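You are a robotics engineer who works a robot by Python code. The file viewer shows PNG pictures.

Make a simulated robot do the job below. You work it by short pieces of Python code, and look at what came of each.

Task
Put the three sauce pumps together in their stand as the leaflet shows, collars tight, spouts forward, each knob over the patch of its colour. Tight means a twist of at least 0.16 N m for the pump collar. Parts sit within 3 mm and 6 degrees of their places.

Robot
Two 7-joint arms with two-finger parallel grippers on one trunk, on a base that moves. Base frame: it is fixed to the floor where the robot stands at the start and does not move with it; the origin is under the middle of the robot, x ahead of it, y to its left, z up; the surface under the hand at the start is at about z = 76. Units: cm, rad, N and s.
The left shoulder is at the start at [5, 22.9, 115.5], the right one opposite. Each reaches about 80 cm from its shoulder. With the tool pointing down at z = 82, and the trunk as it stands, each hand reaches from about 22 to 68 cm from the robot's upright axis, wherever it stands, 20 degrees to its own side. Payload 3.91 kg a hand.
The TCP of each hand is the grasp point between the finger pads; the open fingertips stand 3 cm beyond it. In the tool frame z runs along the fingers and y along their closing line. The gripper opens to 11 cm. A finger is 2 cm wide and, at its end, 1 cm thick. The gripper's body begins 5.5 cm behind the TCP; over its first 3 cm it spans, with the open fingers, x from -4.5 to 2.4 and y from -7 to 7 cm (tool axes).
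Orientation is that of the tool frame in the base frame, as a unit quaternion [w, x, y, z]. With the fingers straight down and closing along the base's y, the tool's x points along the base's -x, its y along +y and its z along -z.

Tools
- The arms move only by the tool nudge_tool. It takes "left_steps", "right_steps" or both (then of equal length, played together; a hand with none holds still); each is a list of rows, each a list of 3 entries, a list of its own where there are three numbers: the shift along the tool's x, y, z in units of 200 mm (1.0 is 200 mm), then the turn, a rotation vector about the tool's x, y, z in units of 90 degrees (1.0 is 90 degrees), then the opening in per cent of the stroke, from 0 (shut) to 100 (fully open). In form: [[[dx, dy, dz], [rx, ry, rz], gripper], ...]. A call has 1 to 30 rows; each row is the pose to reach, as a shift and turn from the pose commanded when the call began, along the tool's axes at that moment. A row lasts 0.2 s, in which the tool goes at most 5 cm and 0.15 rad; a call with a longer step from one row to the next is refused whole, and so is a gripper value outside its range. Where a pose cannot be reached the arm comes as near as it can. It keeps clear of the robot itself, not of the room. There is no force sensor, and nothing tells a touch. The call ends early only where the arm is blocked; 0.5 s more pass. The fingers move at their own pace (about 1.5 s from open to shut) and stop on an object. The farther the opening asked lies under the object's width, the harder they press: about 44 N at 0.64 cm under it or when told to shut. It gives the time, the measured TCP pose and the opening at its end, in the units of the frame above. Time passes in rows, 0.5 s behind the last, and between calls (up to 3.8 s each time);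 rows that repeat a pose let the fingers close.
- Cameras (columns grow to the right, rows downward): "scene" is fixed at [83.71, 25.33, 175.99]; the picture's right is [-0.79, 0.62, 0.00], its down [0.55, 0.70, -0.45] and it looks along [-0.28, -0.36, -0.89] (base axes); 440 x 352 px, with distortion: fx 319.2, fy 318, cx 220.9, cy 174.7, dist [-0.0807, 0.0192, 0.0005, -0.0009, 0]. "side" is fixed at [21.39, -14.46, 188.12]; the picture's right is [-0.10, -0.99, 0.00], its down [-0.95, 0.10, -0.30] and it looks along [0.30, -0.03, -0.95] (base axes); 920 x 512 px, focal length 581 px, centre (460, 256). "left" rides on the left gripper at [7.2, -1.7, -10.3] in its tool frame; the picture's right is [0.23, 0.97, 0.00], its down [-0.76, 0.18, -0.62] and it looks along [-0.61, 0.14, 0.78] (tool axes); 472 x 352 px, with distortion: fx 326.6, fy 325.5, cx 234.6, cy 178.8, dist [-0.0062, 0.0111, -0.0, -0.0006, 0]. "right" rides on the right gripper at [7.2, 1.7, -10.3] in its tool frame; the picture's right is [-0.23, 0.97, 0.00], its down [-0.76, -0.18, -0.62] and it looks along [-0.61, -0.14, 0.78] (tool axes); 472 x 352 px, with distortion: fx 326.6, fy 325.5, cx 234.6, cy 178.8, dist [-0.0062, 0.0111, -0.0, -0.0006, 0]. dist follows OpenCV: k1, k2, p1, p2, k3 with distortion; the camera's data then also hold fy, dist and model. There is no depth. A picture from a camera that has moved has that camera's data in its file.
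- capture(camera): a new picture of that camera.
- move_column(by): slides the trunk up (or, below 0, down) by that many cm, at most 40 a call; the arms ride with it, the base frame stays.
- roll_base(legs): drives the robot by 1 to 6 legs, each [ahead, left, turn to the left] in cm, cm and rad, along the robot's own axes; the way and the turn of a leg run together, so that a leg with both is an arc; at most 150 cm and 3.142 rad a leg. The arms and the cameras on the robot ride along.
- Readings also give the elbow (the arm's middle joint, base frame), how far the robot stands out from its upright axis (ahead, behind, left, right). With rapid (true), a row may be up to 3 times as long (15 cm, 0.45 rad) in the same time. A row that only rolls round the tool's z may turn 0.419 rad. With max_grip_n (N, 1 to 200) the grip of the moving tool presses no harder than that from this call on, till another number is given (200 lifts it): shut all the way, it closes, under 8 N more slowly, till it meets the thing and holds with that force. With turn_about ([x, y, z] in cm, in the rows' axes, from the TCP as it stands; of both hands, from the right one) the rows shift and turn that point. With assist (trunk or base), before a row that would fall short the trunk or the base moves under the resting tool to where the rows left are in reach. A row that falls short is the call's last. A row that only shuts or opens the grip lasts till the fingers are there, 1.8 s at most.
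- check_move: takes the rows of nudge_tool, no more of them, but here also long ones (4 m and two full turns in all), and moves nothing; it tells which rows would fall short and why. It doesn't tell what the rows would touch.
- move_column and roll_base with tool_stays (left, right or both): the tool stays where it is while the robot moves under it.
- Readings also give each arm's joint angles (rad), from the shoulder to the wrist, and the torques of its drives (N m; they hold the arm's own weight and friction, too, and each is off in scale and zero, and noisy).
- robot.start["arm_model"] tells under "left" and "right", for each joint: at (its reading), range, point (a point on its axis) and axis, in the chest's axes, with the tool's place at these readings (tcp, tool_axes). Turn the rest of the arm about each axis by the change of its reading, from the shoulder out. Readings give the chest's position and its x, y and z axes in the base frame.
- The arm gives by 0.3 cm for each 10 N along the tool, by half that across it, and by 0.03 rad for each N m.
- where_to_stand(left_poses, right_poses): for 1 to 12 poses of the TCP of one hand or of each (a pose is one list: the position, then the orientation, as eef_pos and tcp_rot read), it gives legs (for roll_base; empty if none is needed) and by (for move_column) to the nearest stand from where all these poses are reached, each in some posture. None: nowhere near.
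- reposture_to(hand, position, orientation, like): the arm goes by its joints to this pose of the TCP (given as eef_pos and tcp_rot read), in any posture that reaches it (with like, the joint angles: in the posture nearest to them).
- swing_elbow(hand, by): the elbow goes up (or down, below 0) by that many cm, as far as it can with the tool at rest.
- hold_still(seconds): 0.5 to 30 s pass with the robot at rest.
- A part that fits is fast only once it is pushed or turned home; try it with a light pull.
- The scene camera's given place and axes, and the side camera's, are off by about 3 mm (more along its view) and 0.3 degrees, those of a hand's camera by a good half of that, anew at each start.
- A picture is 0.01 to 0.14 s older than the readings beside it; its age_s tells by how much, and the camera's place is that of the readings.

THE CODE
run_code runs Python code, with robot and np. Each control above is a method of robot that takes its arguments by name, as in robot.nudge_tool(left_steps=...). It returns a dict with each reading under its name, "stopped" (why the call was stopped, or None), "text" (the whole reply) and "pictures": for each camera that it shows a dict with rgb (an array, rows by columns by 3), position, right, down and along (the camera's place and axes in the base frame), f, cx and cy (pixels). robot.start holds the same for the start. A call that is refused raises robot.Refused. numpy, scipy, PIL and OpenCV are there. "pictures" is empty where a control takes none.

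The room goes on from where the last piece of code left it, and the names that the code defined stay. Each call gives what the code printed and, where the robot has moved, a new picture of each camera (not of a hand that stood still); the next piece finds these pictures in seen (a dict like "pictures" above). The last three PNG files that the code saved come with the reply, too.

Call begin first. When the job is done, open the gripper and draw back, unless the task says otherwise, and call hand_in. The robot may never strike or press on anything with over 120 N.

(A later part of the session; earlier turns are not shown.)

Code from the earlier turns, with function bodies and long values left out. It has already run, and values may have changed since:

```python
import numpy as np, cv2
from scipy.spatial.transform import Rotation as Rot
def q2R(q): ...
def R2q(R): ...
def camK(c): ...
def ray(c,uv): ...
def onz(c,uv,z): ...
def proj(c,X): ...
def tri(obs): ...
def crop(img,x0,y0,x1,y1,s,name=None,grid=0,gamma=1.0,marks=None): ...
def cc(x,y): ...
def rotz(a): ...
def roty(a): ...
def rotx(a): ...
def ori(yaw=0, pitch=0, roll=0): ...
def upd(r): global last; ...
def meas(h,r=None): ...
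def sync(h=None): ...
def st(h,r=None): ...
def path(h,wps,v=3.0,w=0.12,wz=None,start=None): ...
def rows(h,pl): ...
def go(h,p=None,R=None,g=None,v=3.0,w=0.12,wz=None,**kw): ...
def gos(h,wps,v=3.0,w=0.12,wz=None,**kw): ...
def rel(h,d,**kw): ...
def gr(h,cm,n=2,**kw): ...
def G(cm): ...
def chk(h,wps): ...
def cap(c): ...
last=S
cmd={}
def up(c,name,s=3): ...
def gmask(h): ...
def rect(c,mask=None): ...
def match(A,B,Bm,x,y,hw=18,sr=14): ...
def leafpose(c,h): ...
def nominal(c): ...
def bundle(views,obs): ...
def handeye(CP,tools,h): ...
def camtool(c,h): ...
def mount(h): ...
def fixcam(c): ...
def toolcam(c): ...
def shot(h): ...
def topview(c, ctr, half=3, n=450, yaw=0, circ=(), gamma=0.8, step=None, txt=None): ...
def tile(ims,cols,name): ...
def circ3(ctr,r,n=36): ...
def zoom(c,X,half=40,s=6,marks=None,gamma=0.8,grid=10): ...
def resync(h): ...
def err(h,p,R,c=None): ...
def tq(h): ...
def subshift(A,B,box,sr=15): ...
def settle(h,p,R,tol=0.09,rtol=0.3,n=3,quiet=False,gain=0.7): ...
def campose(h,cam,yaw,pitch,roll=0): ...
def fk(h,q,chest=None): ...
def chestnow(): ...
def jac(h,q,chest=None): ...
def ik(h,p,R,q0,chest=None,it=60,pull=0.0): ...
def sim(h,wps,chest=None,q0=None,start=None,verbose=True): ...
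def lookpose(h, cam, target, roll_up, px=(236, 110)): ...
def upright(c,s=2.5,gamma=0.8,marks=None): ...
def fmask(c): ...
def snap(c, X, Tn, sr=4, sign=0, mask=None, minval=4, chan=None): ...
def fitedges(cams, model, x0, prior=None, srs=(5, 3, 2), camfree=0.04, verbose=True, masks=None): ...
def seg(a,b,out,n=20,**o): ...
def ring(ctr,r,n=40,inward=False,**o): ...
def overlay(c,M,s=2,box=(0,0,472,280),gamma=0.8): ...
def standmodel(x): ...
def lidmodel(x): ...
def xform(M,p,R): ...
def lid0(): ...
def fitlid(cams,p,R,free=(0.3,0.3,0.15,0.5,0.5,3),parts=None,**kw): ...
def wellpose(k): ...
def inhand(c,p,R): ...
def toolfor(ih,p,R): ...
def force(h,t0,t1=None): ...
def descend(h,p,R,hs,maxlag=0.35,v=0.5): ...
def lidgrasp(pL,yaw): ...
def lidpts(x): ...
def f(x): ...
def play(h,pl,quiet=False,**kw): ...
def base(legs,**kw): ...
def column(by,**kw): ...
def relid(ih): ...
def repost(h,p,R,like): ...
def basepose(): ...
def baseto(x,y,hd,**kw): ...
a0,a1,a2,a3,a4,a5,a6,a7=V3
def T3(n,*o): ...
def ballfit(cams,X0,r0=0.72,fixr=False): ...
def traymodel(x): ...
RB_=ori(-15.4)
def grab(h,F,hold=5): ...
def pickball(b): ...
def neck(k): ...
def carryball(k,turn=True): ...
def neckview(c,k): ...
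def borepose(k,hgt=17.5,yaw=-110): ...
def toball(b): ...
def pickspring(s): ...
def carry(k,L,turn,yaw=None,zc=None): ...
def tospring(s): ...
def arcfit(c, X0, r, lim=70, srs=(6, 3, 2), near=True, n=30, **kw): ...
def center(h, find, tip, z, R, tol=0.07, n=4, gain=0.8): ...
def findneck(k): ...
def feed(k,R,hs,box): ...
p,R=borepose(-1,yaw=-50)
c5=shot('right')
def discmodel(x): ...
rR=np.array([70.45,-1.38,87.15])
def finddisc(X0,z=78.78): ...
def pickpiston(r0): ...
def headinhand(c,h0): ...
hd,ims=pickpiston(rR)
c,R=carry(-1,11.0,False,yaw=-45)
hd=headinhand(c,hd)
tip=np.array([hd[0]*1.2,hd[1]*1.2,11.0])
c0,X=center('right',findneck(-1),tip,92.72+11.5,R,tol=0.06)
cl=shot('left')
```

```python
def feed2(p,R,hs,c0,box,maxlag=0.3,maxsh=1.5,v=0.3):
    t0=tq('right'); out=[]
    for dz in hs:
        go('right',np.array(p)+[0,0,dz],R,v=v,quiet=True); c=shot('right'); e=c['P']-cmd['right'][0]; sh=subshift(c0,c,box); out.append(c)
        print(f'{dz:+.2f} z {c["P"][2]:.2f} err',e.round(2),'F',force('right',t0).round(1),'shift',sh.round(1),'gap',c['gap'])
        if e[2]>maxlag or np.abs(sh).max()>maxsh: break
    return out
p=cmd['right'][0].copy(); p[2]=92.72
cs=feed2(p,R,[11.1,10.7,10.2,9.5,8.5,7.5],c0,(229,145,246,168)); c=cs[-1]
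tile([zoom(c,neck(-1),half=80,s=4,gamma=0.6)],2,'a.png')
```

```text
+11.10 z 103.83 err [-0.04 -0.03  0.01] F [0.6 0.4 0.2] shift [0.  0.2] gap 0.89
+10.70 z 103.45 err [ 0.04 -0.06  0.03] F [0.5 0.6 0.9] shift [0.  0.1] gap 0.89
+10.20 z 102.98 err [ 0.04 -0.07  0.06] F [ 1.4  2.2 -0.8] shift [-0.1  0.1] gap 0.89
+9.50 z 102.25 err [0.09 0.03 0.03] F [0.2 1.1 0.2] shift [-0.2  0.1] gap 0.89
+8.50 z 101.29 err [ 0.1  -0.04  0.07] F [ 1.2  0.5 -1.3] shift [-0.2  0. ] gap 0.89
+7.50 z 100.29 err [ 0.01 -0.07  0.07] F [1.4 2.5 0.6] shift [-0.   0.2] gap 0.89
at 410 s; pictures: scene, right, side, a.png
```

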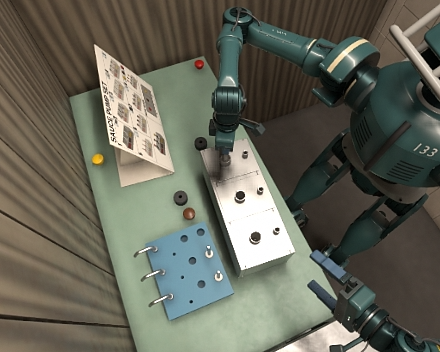

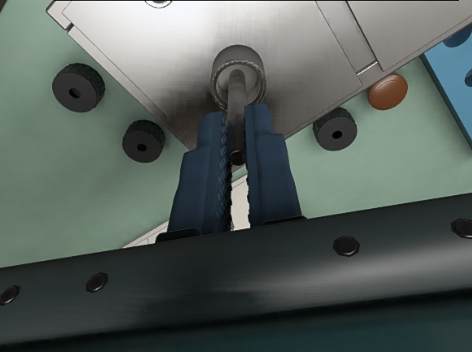

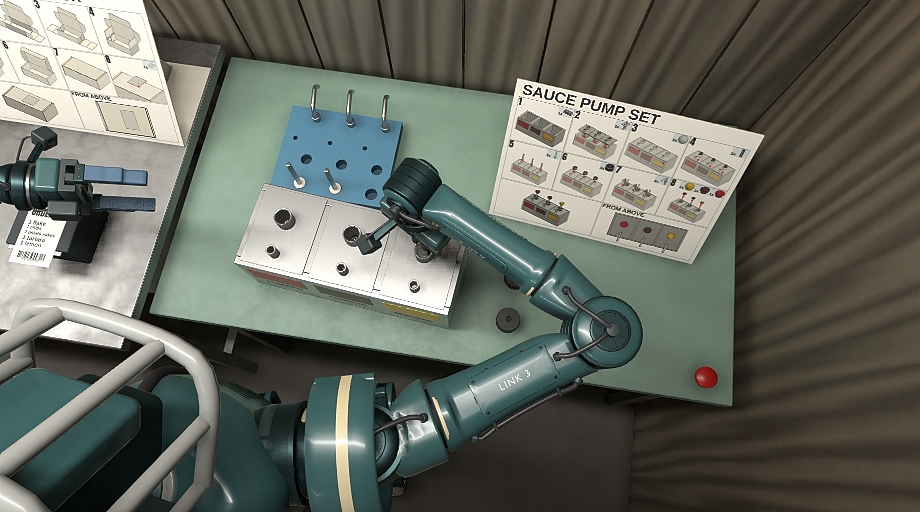

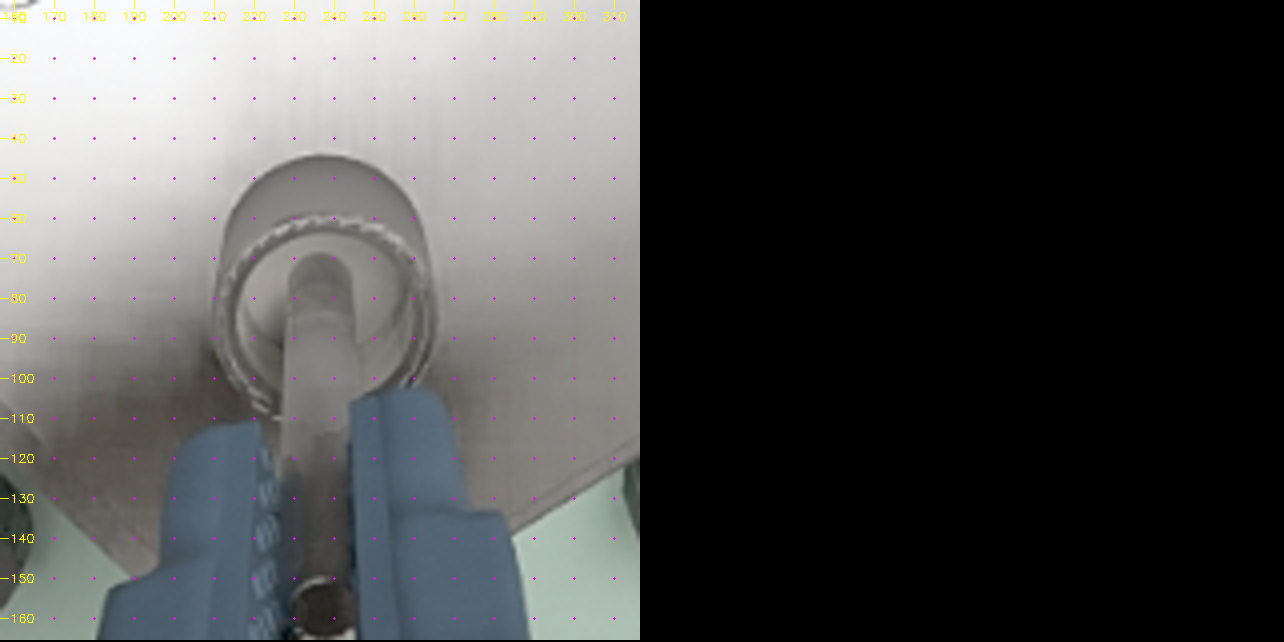

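```python
cs=feed2(p,R,[6.8,6.3,5.9,5.6,5.3],c0,(229,145,246,168),maxlag=0.25); c=cs[-1]
tile([zoom(c,neck(-1),half=80,s=4,gamma=0.6)],2,'a.png')
```

```text
+6.80 z 99.89 err [-0.11 -0.11  0.37] F [1.3 1.4 9.9] shift [-0.1  0.1] gap 0.89
at 410 s; pictures: scene, right, side, a.png
```

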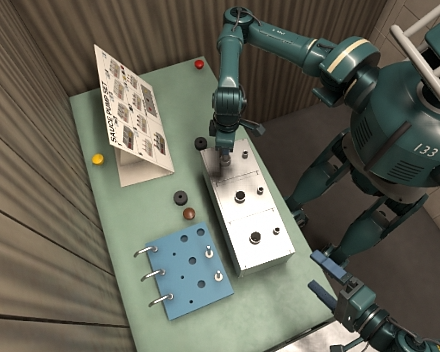

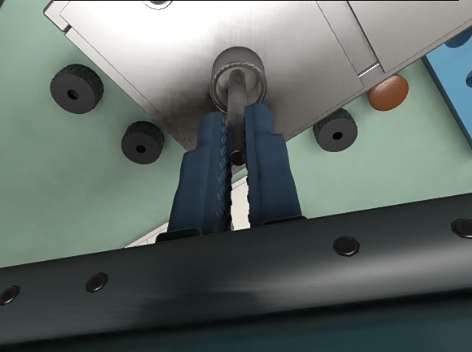

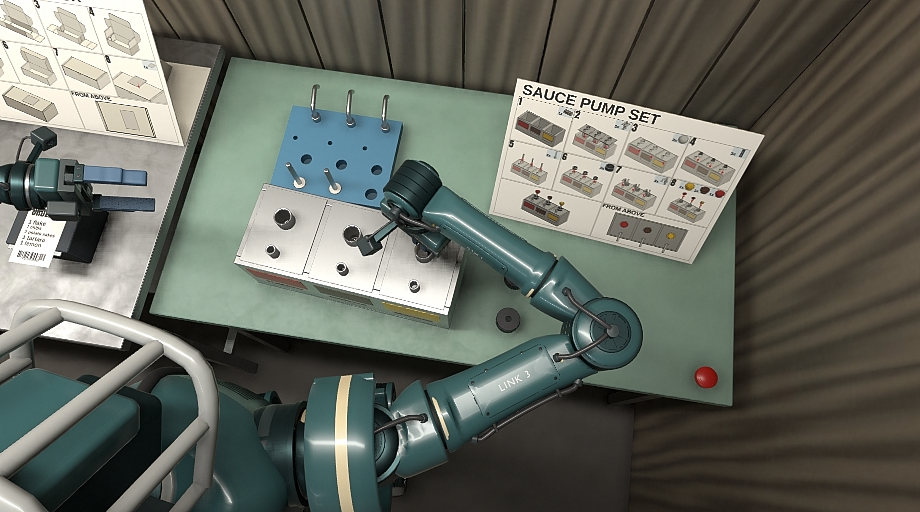

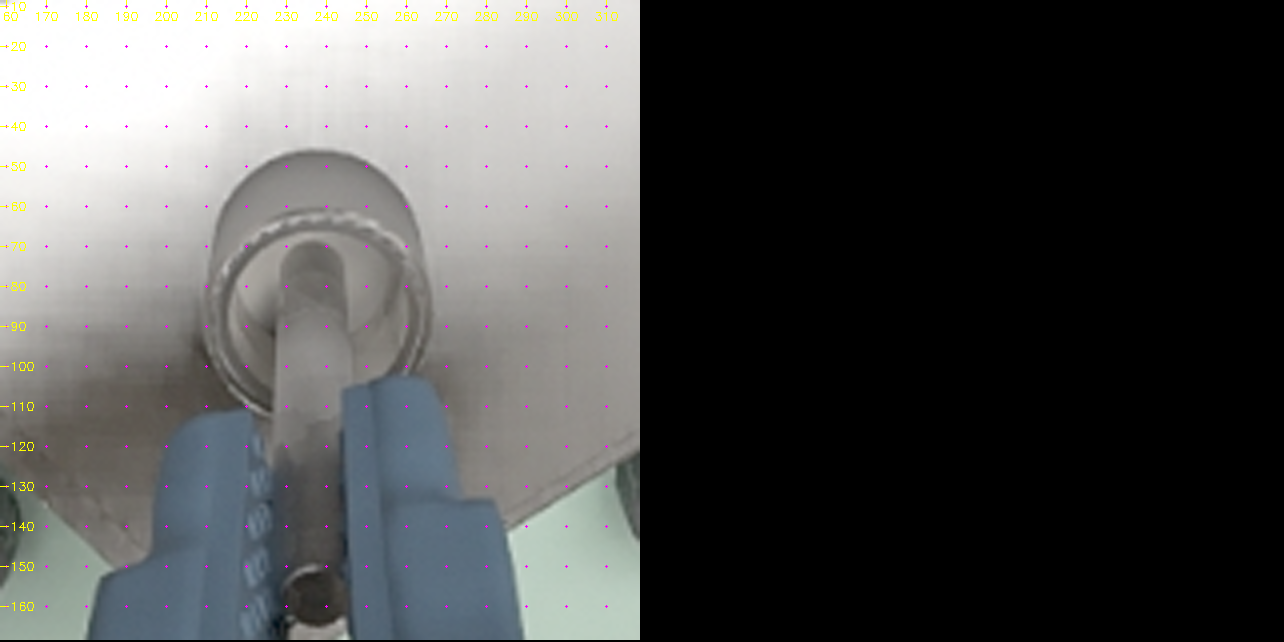

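```python
t0=None
def relz(c,k,xy):
    # height of the hand from the picture alone: the neck's foot against a fixed lateral place in the tool frame
    X,q=findneck(k)(c); h=c['R'].T@(X-c['P']); mp=mount('right')[0]
    return mp[2]+(h[2]-mp[2])*(mp[0]-xy)/(mp[0]-h[0])+90.19
print(tq('right'))
for dz in [7.1,6.8,6.6,6.4]:
    go('right',p+[0,0,dz],R,v=0.2,quiet=True); c=shot('right')
    print(dz,'cmd',round(p[2]+dz,2),'z',c['P'][2].round(2),'zvis',round(relz(c,-1,0),2),tq('right'),subshift(c0,c,(229,145,246,168)).round(1))
```

```text
[4.65, 2.39, 3.63, 0.19, -0.1, 0.61, 0.04]
7.1 cmd 99.82 z 99.97 zvis 99.92 [7.66, 1.01, 6.55, -0.79, -0.12, 0.33, 0.07] [-0.1  0.1]
6.8 cmd 99.52 z 99.95 zvis 99.93 [4.77, 0.71, 3.97, -0.24, -0.12, -0.17, 0.09] [-0.1  0.2]
6.6 cmd 99.32 z 99.95 zvis 99.94 [3.56, 0.4, 2.51, -0.21, -0.09, -0.28, 0.03] [-0.1  0.2]
6.4 cmd 99.12 z 99.88 zvis 99.91 [2.46, 1.39, 1.65, -0.06, -0.03, -0.15, 0.0] [-0.1  0.2]
at 412 s; pictures: scene, side
```

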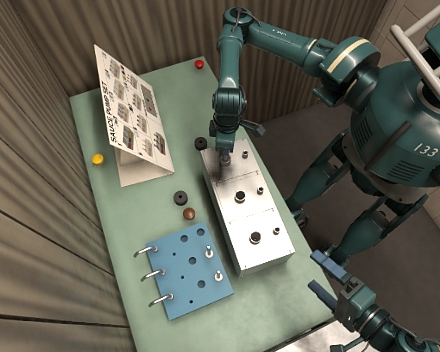

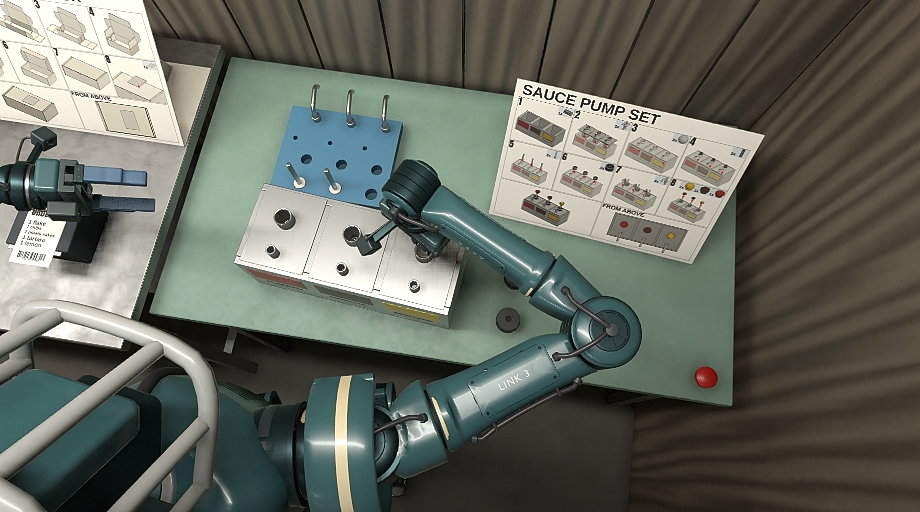

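```python
go('right',p+[0,0,7.25],R,v=0.3); gr('right',2.6,n=4); c1=shot('right')
print('shift after release',subshift(c0,c1,(229,145,246,168)))
rel('right',[0,0,5],v=1.5,quiet=True); c2=shot('right')
go('right',neck(0)+[0,0,12],None,g=G(8),quiet=True)
SV=[]
for yaw,dx in [(-45,2.6),(-45,4.2),(-135,2.6),(-135,4.2)]:
    f=rotz(yaw)[:,0]; pp,RR=lookpose('right',neck(0)+[0,0,17]-dx*f,neck(0),-f,px=(236,70))
    go('right',pp,RR,quiet=True); SV.append(shot('right'))
tile([zoom(c,neck(0),half=38,s=6,gamma=0.6,marks=circ3(neck(0)-[0,0,5],1.07)) for c in SV]+[zoom(c1,neck(-1)+[0,0,3],half=76,s=3),zoom(c2,neck(-1)+[0,0,3],half=76,s=3)],3,'a.png')
```

```text
right t 413.3 p [ 52.7  -11.6  100.05] err [ 0.   -0.04  0.08] rerr [ 0.1  0.1 -0. ] gap 0.89 q [1.471, 1.288, -1.384, 2.166, -1.539, 1.66, -1.491] 
right t 414.4 p [ 52.69 -11.64 100.08] err [-0.01 -0.08  0.11] rerr [ 0.1  0.1 -0. ] gap 2.6 q [1.471, 1.288, -1.382, 2.166, -1.539, 1.662, -1.491] 
shift after release [-10.432  10.329]
at 423 s; pictures: scene, right, side, a.png
```

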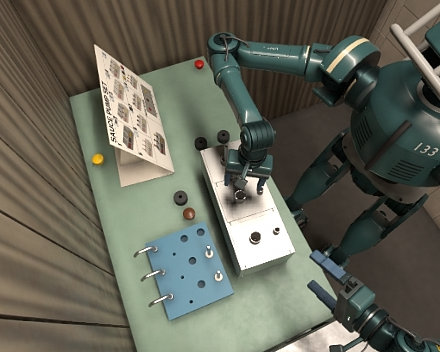

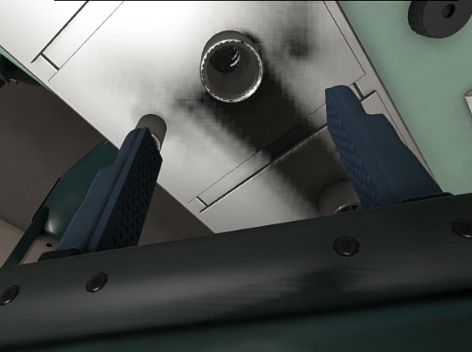

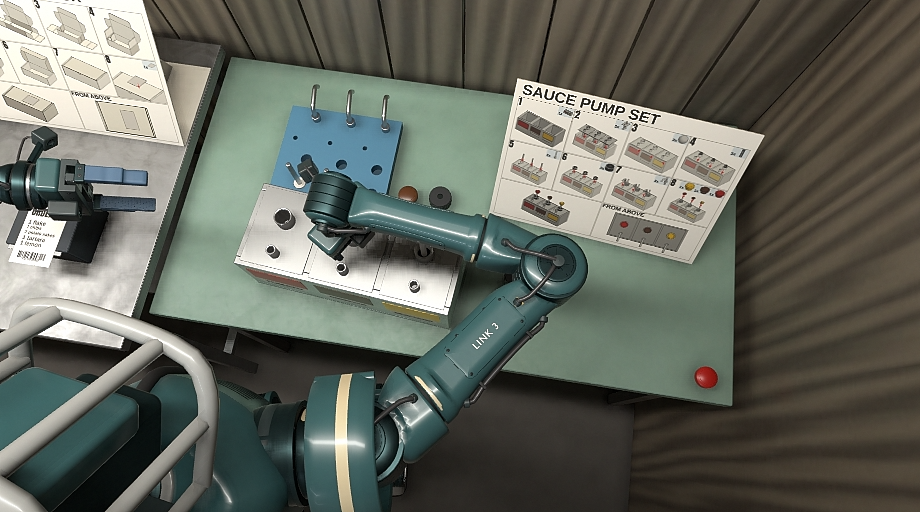

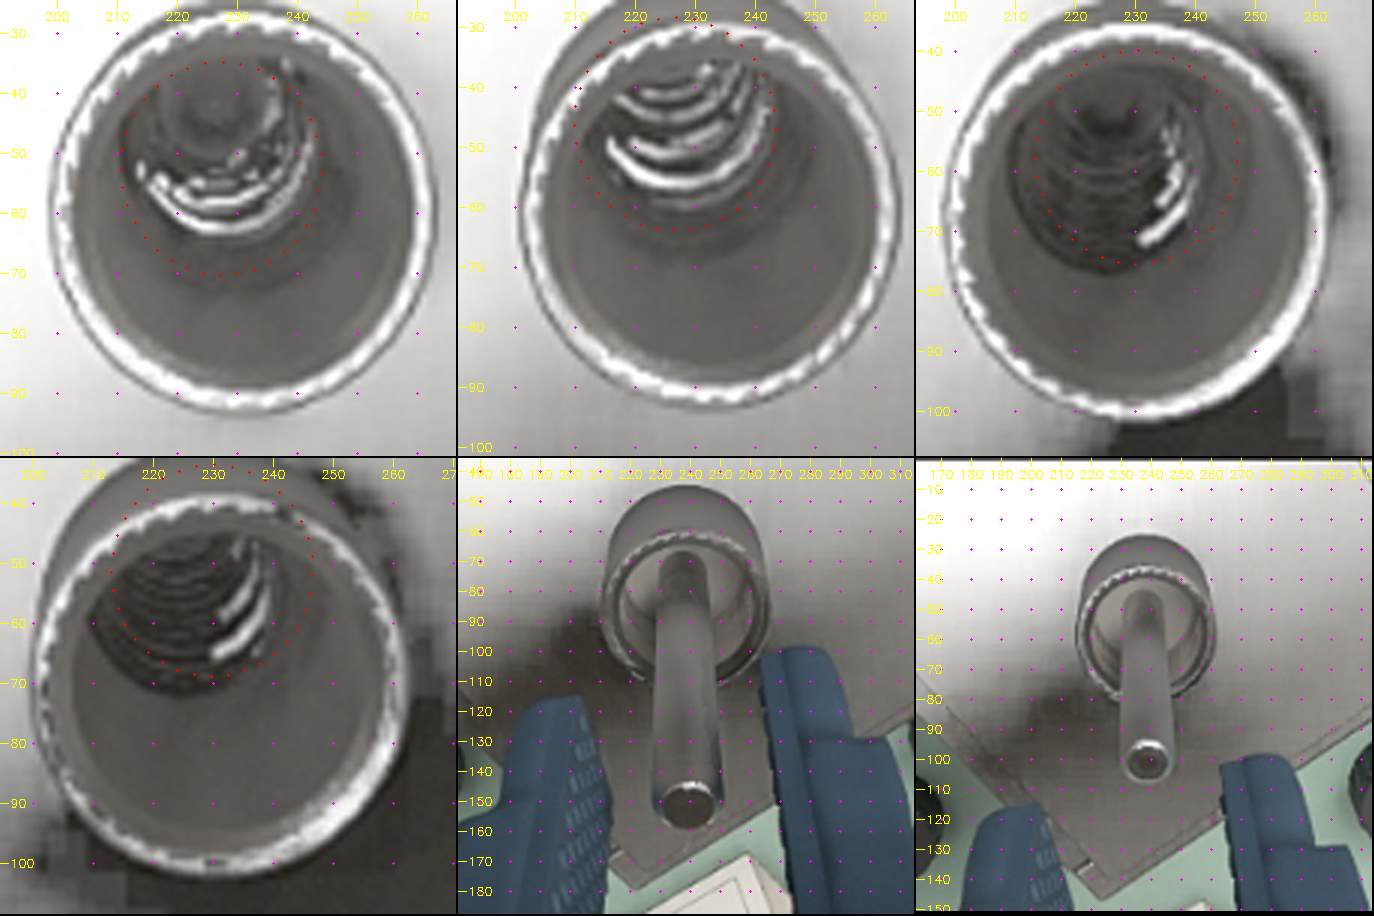

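```python
def dopiston(r0,k):
    go('right',r0+[0,0,16],RB_,g=G(2.6),v=3,quiet=True)
    go('right',r0+[0,0,5],RB_,v=2,quiet=True)
    settle('right',r0+[0,0,4.0],RB_,n=2)
    hd,ims=pickpiston(r0)
    assert 0.75<last['right_finger_gap']<1.05 and np.hypot(hd[0],hd[1])<0.3
    c,R=carry(k,11.2,False,yaw=-45)
    hd=headinhand(c,hd); tip=np.array([hd[0]*1.2,hd[1]*1.2,11.0])
    c0,X=center('right',findneck(k),tip,92.72+11.6,R,tol=0.06); cl=shot('left')
    tile(ims[1:]+[zoom(c0,neck(k),half=50,s=4.6,gamma=0.6,marks=circ3(X,1.6)),zoom(cl,neck(k)+[0,0,2],half=35,s=6.6)],3,'a.png')
    return c0,R,hd
rel('right',[0,0,8],quiet=True)
c0,R,hd=dopiston(np.array([72.45,5.84,87.15]),0)
```

```text
settle 2 err [ 0.1   0.06 -0.07] [ 0.08 -0.2   0.15]
  centre 0 off [-0.07 -0.32  0.01] fit 0.07 rot [-0.1  0.2 -0.2]
  centre 1 off [-0.03 -0.02  0.12] fit 0.06 rot [-0.2  0.1 -0.3]
gap 0.91
head in hand [ 0.003 -0.008  8.727] 0.0665560031900517
head in hand [0.008 0.011 8.716] 0.06
settle 1 err [-0.02  0.02 -0.08] [ 0.02  0.02 -0.21]
head in hand [ 0.008 -0.005  8.716] 0.07
  centre 0 off [ 0.02  0.05 -0.12] fit 0.06 rot [-0.  -0.   0.2]
at 444 s; pictures: scene, right, side, a.png
```

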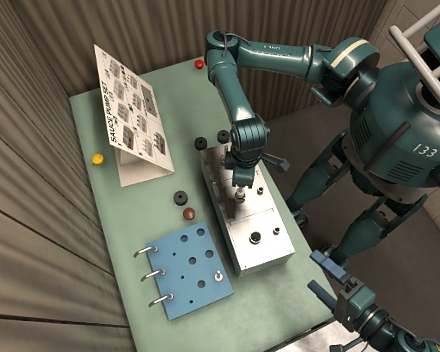

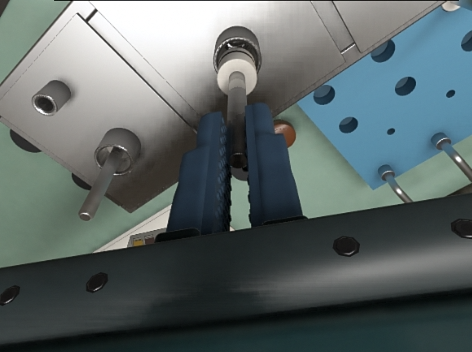

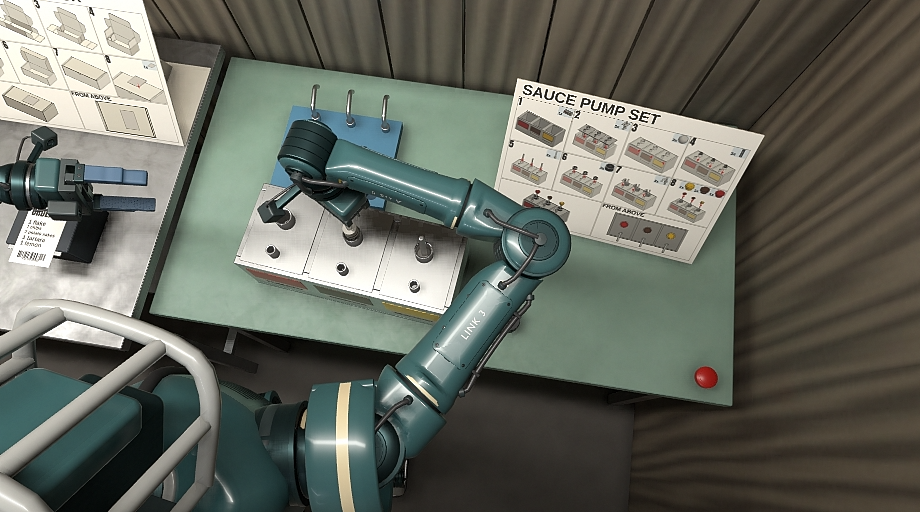

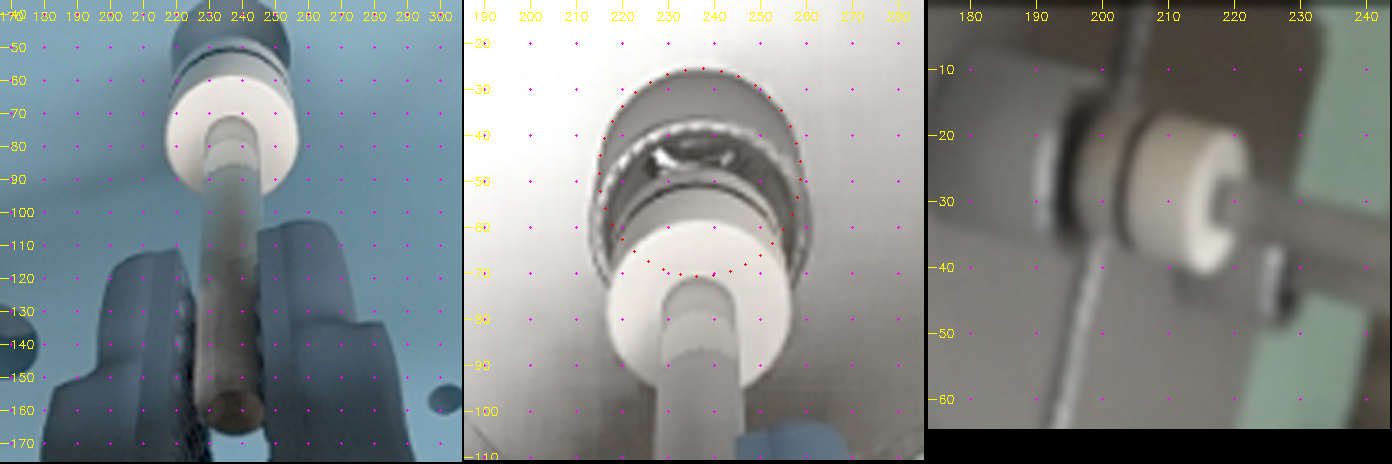

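```python
def lowerpiston(k,c0,R,hd):
    p=cmd['right'][0].copy(); p[2]=92.72; s=7.21-(8.98-hd[2]); a=hd[2]+2.3
    cs=feed2(p,R,[a,a-0.4,a-0.9,a-1.7,s+1.2,s+0.3,s-0.3],c0,(229,147,246,170),maxlag=0.3); c=cs[-1]
    print('head top z',c['P'][2]-hd[2],'(first: 90.95)')
    return p,s,c
p,s,c=lowerpiston(0,c0,R,hd)
tile([zoom(c,neck(0),half=80,s=4,gamma=0.6)],1,'a.png')
```

```text
+11.02 z 103.74 err [ 0.03 -0.01  0.01] F [0.7 1.2 2.5] shift [0.  0.1] gap 0.91
+10.62 z 103.29 err [-0.01  0.08 -0.05] F [ 0.1  0.3 -0. ] shift [0.1 0. ] gap 0.91
+10.12 z 102.75 err [-0.02  0.09 -0.09] F [0.2 0.2 0. ] shift [0. 0.] gap 0.91
+9.32 z 101.96 err [-0.03  0.07 -0.08] F [0.6 1.1 0.2] shift [0.  0.1] gap 0.91
+8.15 z 100.96 err [0.1  0.07 0.09] F [-0.3  0.4 -0.1] shift [-0.1  0. ] gap 0.91
+7.25 z 99.90 err [ 0.18  0.15 -0.06] F [-0.5  0.4  0.3] shift [0.  0.1] gap 0.91
+6.65 z 99.71 err [ 0.05 -0.04  0.34] F [-0.7 -0.4  6.8] shift [0.1 0.1] gap 0.91
head top z 90.99300910730955 (first: 90.95)
at 450 s; pictures: scene, right, side, a.png
```

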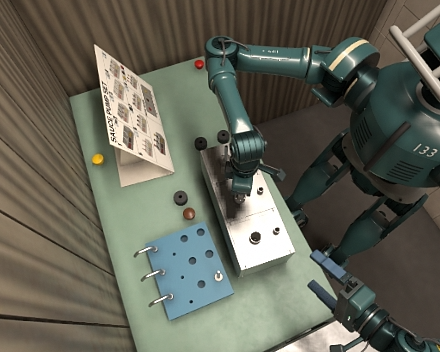

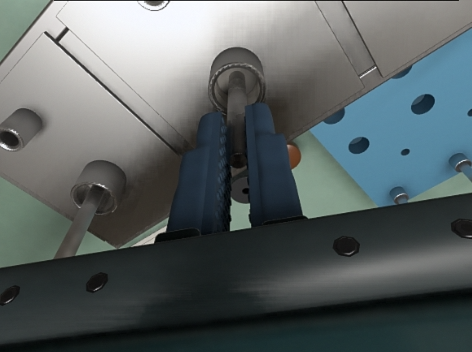

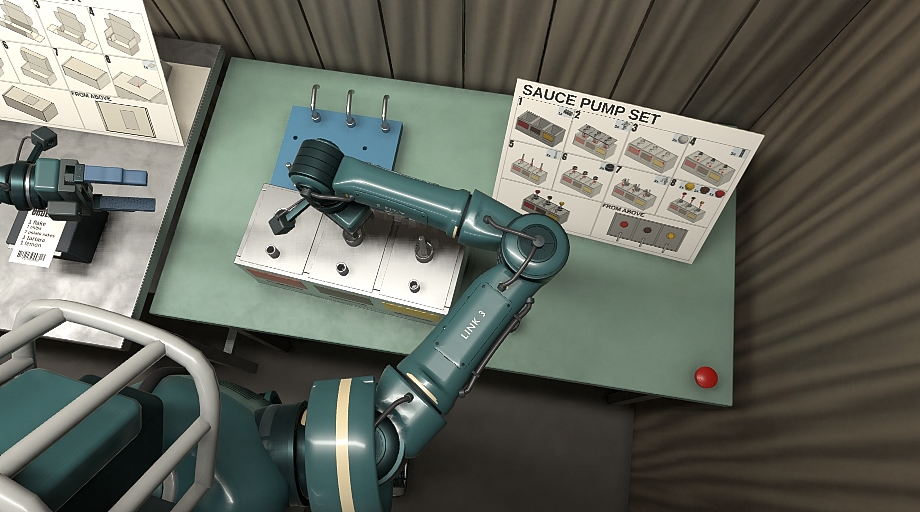

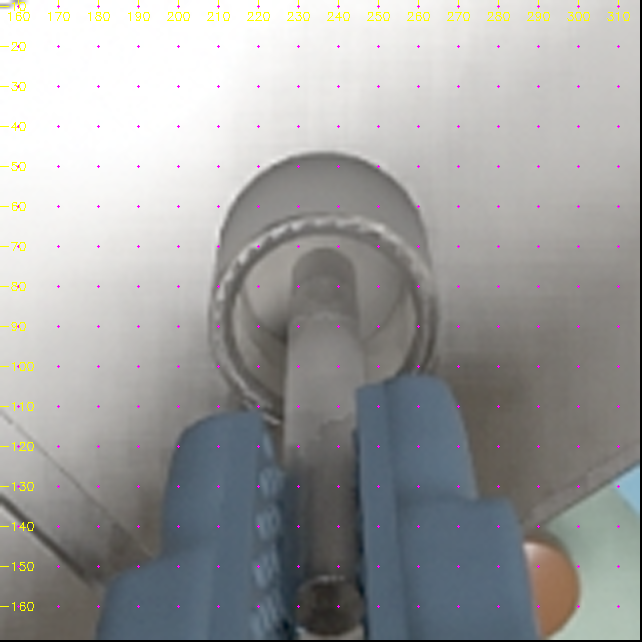

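```python
go('right',p+[0,0,s+0.03],R,v=0.3,quiet=True); gr('right',2.6,n=4); rel('right',[0,0,6],v=1.5,quiet=True)
c0,R,hd=dopiston(np.array([74.45,13.07,87.15]),1); st('right')
```

```text
right t 452.3 p [57.08  0.41 99.73] err [ 0.08 -0.12  0.03] rerr [ 0.1 -0.  -0.2] gap 2.64 q [1.553, 0.853, -1.487, 2.025, -1.55, 1.637, -1.194] 
settle 1 err [ 0.03  0.05 -0.02] [0.02 0.06 0.15]
  centre 0 off [-0.07 -0.08 -0.04] fit 0.08 rot [ 0.   0.  -0.1]
  centre 1 off [-0.03 -0.01  0.02] fit 0.06 rot [-0.   0.  -0.2]
gap 0.89
head in hand [ 0.025 -0.006  8.873] 0.051574855929143126
head in hand [0.36  0.096 8.838] 0.37
Traceback (most recent call last):
  File "code70", line 2, in <module>
    c0,R,hd=dopiston(np.array([74.45,13.07,87.15]),1); st('right')
            ~~~~~~~~^^^^^^^^^^^^^^^^^^^^^^^^^^^^^^^^^
  File "code68", line 6, in dopiston
    assert 0.75<last['right_finger_gap']<1.05 and np.hypot(hd[0],hd[1])<0.3
           ^^^^^^^^^^^^^^^^^^^^^^^^^^^^^^^^^^^^^^^^^^^^^^^^^^^^^^^^^^^^^^^^
AssertionError
at 466 s; pictures: scene, right, side
```

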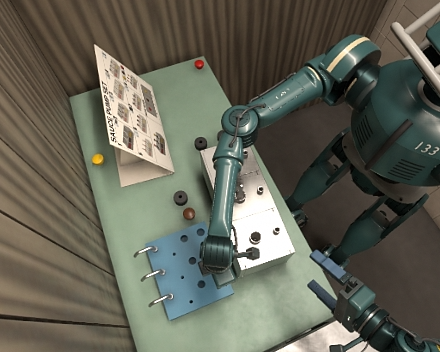

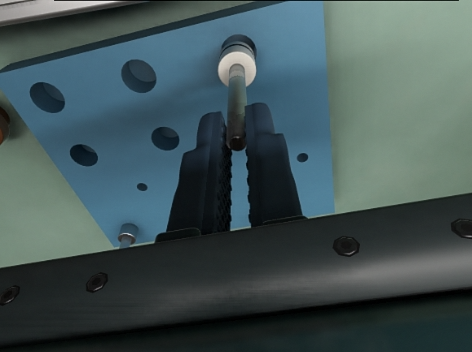

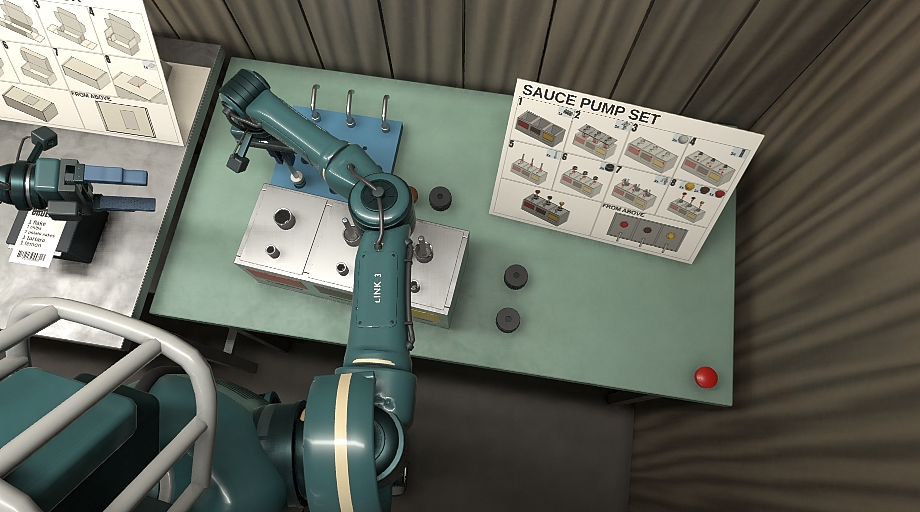

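```python
c=shot('right'); print(c['gap'])
def pistonpose(c,z0):
    cc_=toolcam(c)
    def M(x):
        R=Rot.from_rotvec([x[3],x[4],0]).as_matrix(); o=np.array(x[:3])
        m=[ring([0,0,0],1.19,n=60,chan=[-1,0,0.5],only=lambda c,X,Tn:(Tn-X)[:,0]>-0.02),ring([0,0,-8.4],0.335,n=24)]
        return xform(m,o,R)
    x,cs=fitedges([cc_],M,[0.0,0,z0,0,0],prior=np.array([1,0.3,2,0.02,0.1]),camfree=0.001,srs=(4,2,2))
    return x,M(x),cc_
x,M,cc_=pistonpose(c,10.1)
x0,M0,cc0=pistonpose(c0,8.72)
tile([overlay(cc_,M,s=5,box=(190,25,290,180)),overlay(cc0,M0,s=5,box=(190,25,290,180))],2,'a.png')
```

```text
0.91
fit [ 0.065  0.021  9.851 -0.003  0.01 ] n [41] med 0.07 shift [[-0.0, -0.0, 0.0]]
fit [ 0.02  -0.001  8.681  0.001  0.009] n [40] med 0.06 shift [[-0.0, 0.0, 0.0]]
at 466 s; pictures: a.png
```

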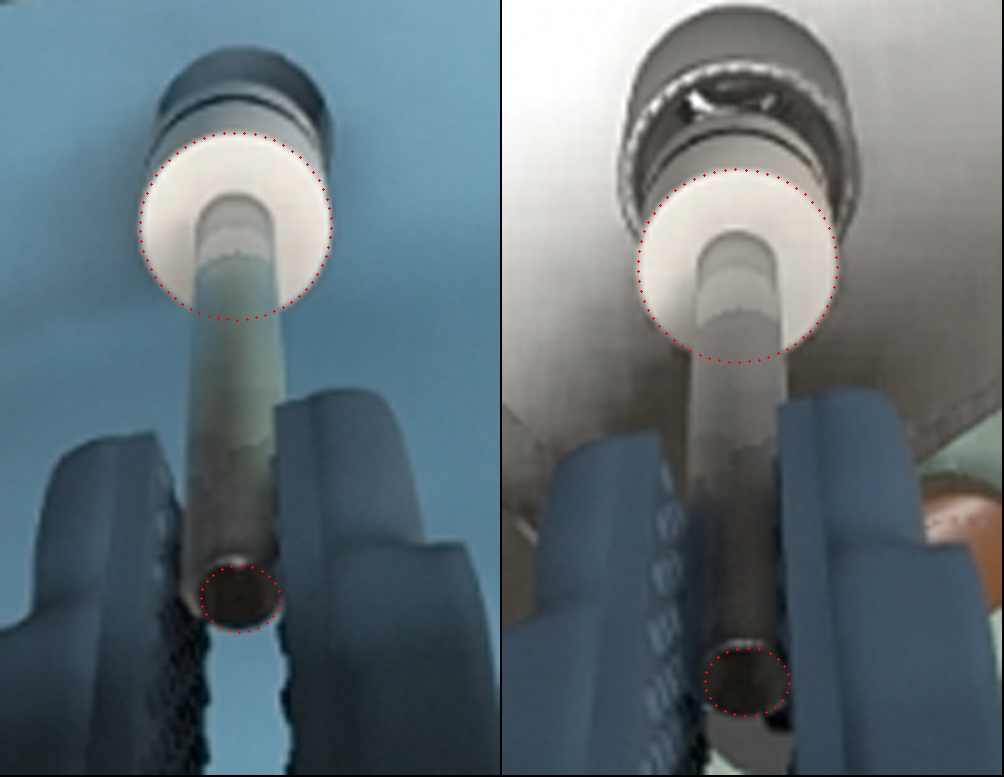

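```python
hd=np.array([0.055,0.02,9.87])
c,R=carry(1,12.3,False,yaw=-45)
hd=headinhand(c,hd); tip=np.array([hd[0]*1.2,hd[1]*1.2,12.17])
c0,X=center('right',findneck(1),tip,92.72+12.7,R,tol=0.06); cl=shot('left'); st('right')
tile([zoom(c0,neck(1),half=50,s=4.6,gamma=0.6,marks=circ3(X,1.6)),zoom(cl,neck(1)+[0,0,2],half=45,s=6.6)],3,'a.png')
```

```text
settle 1 err [-0.06 -0.05 -0.04] [ 0.13 -0.16 -0.14]
head in hand [0.056 0.017 9.87 ] 0.11
  centre 0 off [ 0.14  0.06 -0.16] fit 0.08 rot [-0.1  0.2  0.1]
  centre 1 off [-0.08 -0.02 -0.07] fit 0.07 rot [-0.1  0.1  0.1]
  centre 2 off [ 0.04 -0.11 -0.08] fit 0.07 rot [-0.1  0.1  0.1]
  centre 3 off [-0.03  0.04 -0.  ] fit 0.04 rot [-0.2  0.1  0.1]
right t 473.0 p [ 61.64  12.42 105.44] err [ 0.13 -0.01 -0.03] rerr [ 0.2 -0.1 -0.2] gap 0.91 q [1.637, 0.426, -1.438, 1.682, -1.494, 1.721, -1.098]
at 473 s; pictures: scene, right, side, a.png
```

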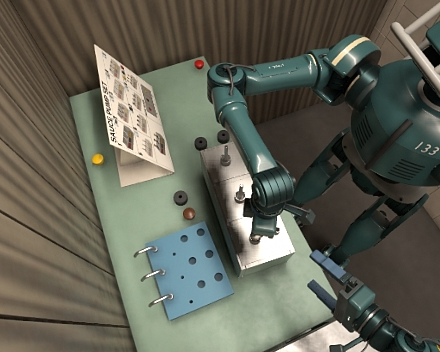

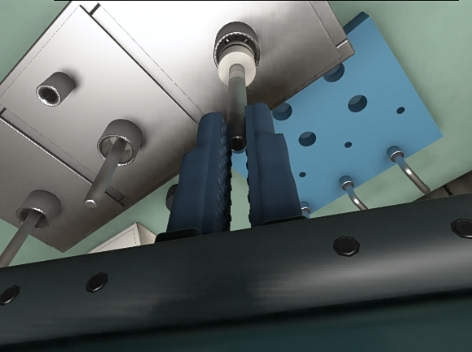

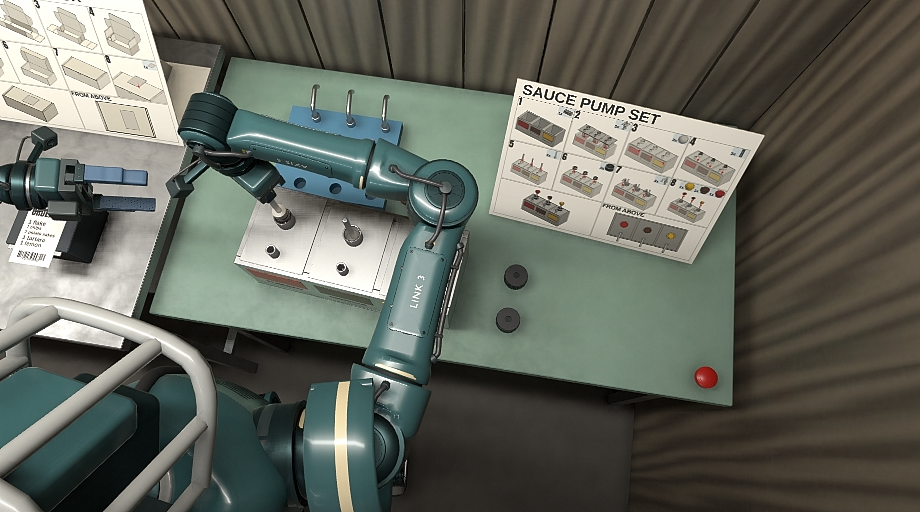

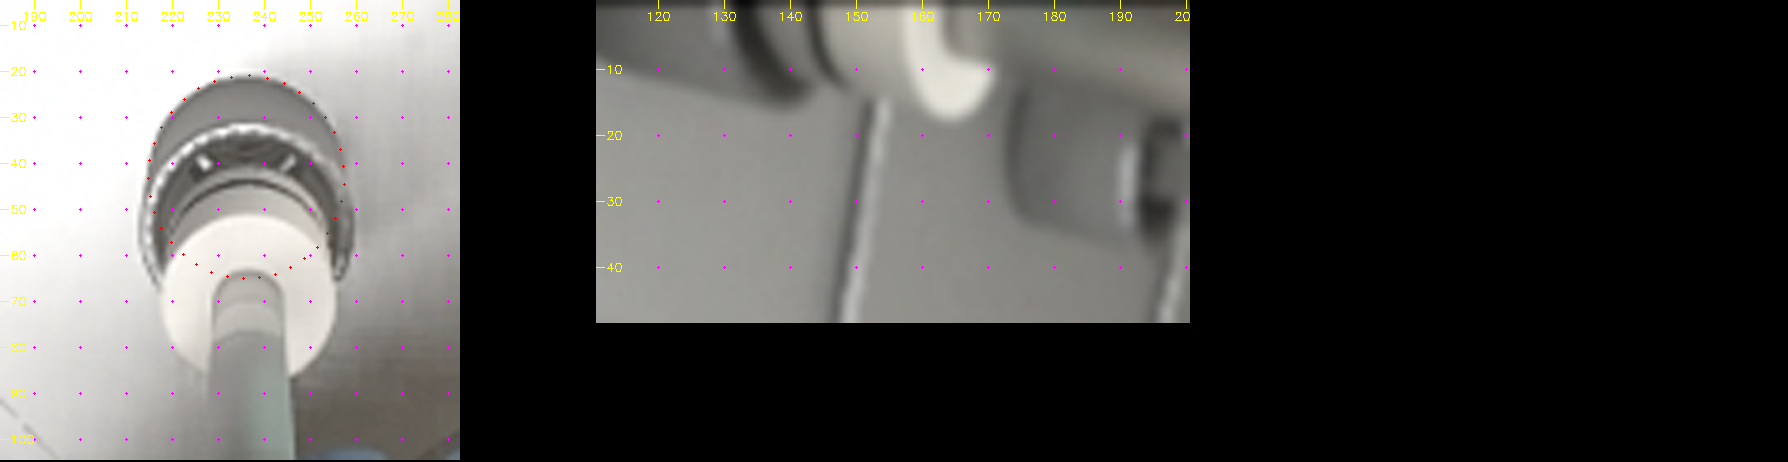

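```python
def lowerpiston(k,c0,R,hd,box):
    p=cmd['right'][0].copy(); p[2]=92.72; s=7.21-(8.98-hd[2]); a=hd[2]+2.3
    cs=feed2(p,R,[a,a-0.4,a-0.9,a-1.7,s+1.2,s+0.3,s-0.3],c0,box,maxlag=0.3); c=cs[-1]
    print('head top z',c['P'][2]-hd[2],'(first: 90.95)')
    return p,s,c
p,s,c=lowerpiston(1,c0,R,hd,(229,130,246,153))
tile([zoom(c,neck(1),half=80,s=4,gamma=0.6)],1,'a.png')
```

```text
+12.17 z 104.87 err [-0.08  0.13 -0.02] F [-0.7 -0.5 -0.1] shift [-0.1  0. ] gap 0.91
+11.77 z 104.54 err [0.13 0.03 0.05] F [-0.8 -0.5 -0.6] shift [-0.   0.1] gap 0.91
+11.27 z 103.99 err [0.13 0.05 0.  ] F [-0.4 -0.1  0.6] shift [0.  0.1] gap 0.91
+10.47 z 103.18 err [ 0.16 -0.05 -0.01] F [-0.6  0.2 -1.5] shift [-0.1  0.2] gap 0.91
+9.30 z 102.04 err [0.09 0.12 0.02] F [0.2 0.3 0.3] shift [-0.1 -0. ] gap 0.91
+8.40 z 101.08 err [ 0.02 -0.01 -0.04] F [-0.6 -0.4  0.2] shift [-0.2 -0.1] gap 0.91
+7.80 z 100.94 err [ 0.08 -0.03  0.42] F [-0.3  0.5  9.9] shift [-0.2 -0.1] gap 0.91
head top z 91.0722596332445 (first: 90.95)
at 479 s; pictures: scene, right, side, a.png
```

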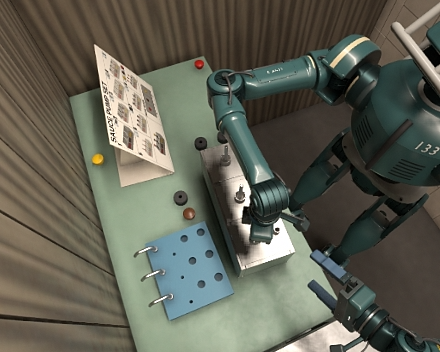

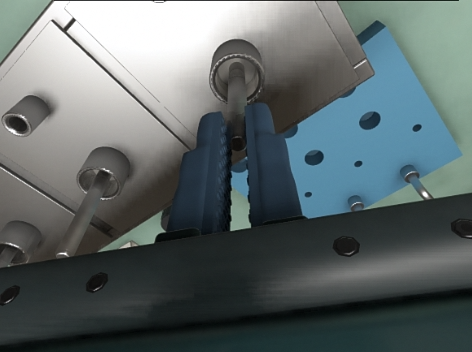

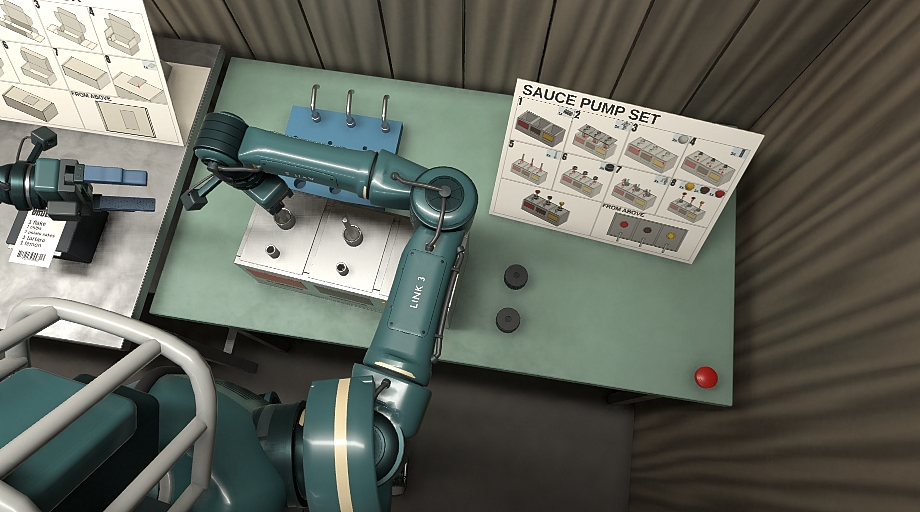

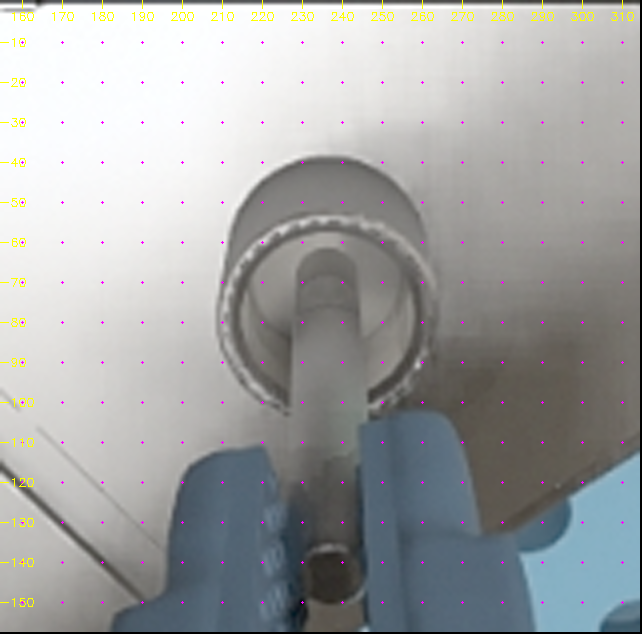

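```python
go('right',p+[0,0,s+0.1],R,v=0.3,quiet=True); gr('right',2.6,n=4); rel('right',[0,0,7],v=1.5,quiet=True)
go('right',[62,2,108],None,g=G(6.0),quiet=True)
rel('left',[0,6,3],quiet=True)
baseto(12,8,0); st('left')
V5=[]
go('right',[52,-24,108],ori(-15),quiet=True)
for p_,y in [([52,-28.5,89],-15),([44,-26.5,89],-15),([41,-29,92],-190),([46,-30,91],-190)]:
    r=go('right',p_,ori(y),v=3,w=0.14,quiet=True); V5.append(shot('right')); print(r['right_elbow'],r['right_joint angles'])
    if y==-15 and p_[0]==44: go('right',[41,-30,97],None,quiet=True); go('right',None,ori(-100),quiet=True); go('right',None,ori(-190),quiet=True)
tile([crop(v,0,0,472,280,2,grid=20,gamma=0.6) for v in V5],2,'a.png')
```

```text
right t 480.6 p [ 61.48  12.4  100.75] err [-0.03 -0.03 -0.17] rerr [-0.2  0.1 -0. ] gap 2.59 q [1.562, 0.435, -1.487, 1.702, -1.569, 1.651, -1.096] 
base [12.17, 8.0, -0.015] [11.81, 8.33, 117.62] None []
left t 486.2 p [ 56.17  25.3  112.4 ] err [0. 0. 0.] rerr [0. 0. 0.] gap 11.0 q [1.285, 1.173, -1.155, 1.817, -0.618, 1.079, 0.349] 
[27.07, -43.88, 114.19] [1.3, 1.269, -1.553, 1.883, -1.717, 1.365, -2.269]
[21.62, -45.27, 115.62] [1.237, 1.456, -1.562, 2.204, -1.792, 1.33, -2.121]
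[16.85, -45.55, 117.21] [1.1, 1.613, -1.365, 2.281, -1.731, 1.361, 0.845]
[21.03, -45.43, 115.46] [1.105, 1.473, -1.333, 2.089, -1.721, 1.398, 0.78]
at 499 s; pictures: scene, right, left, side, a.png
```

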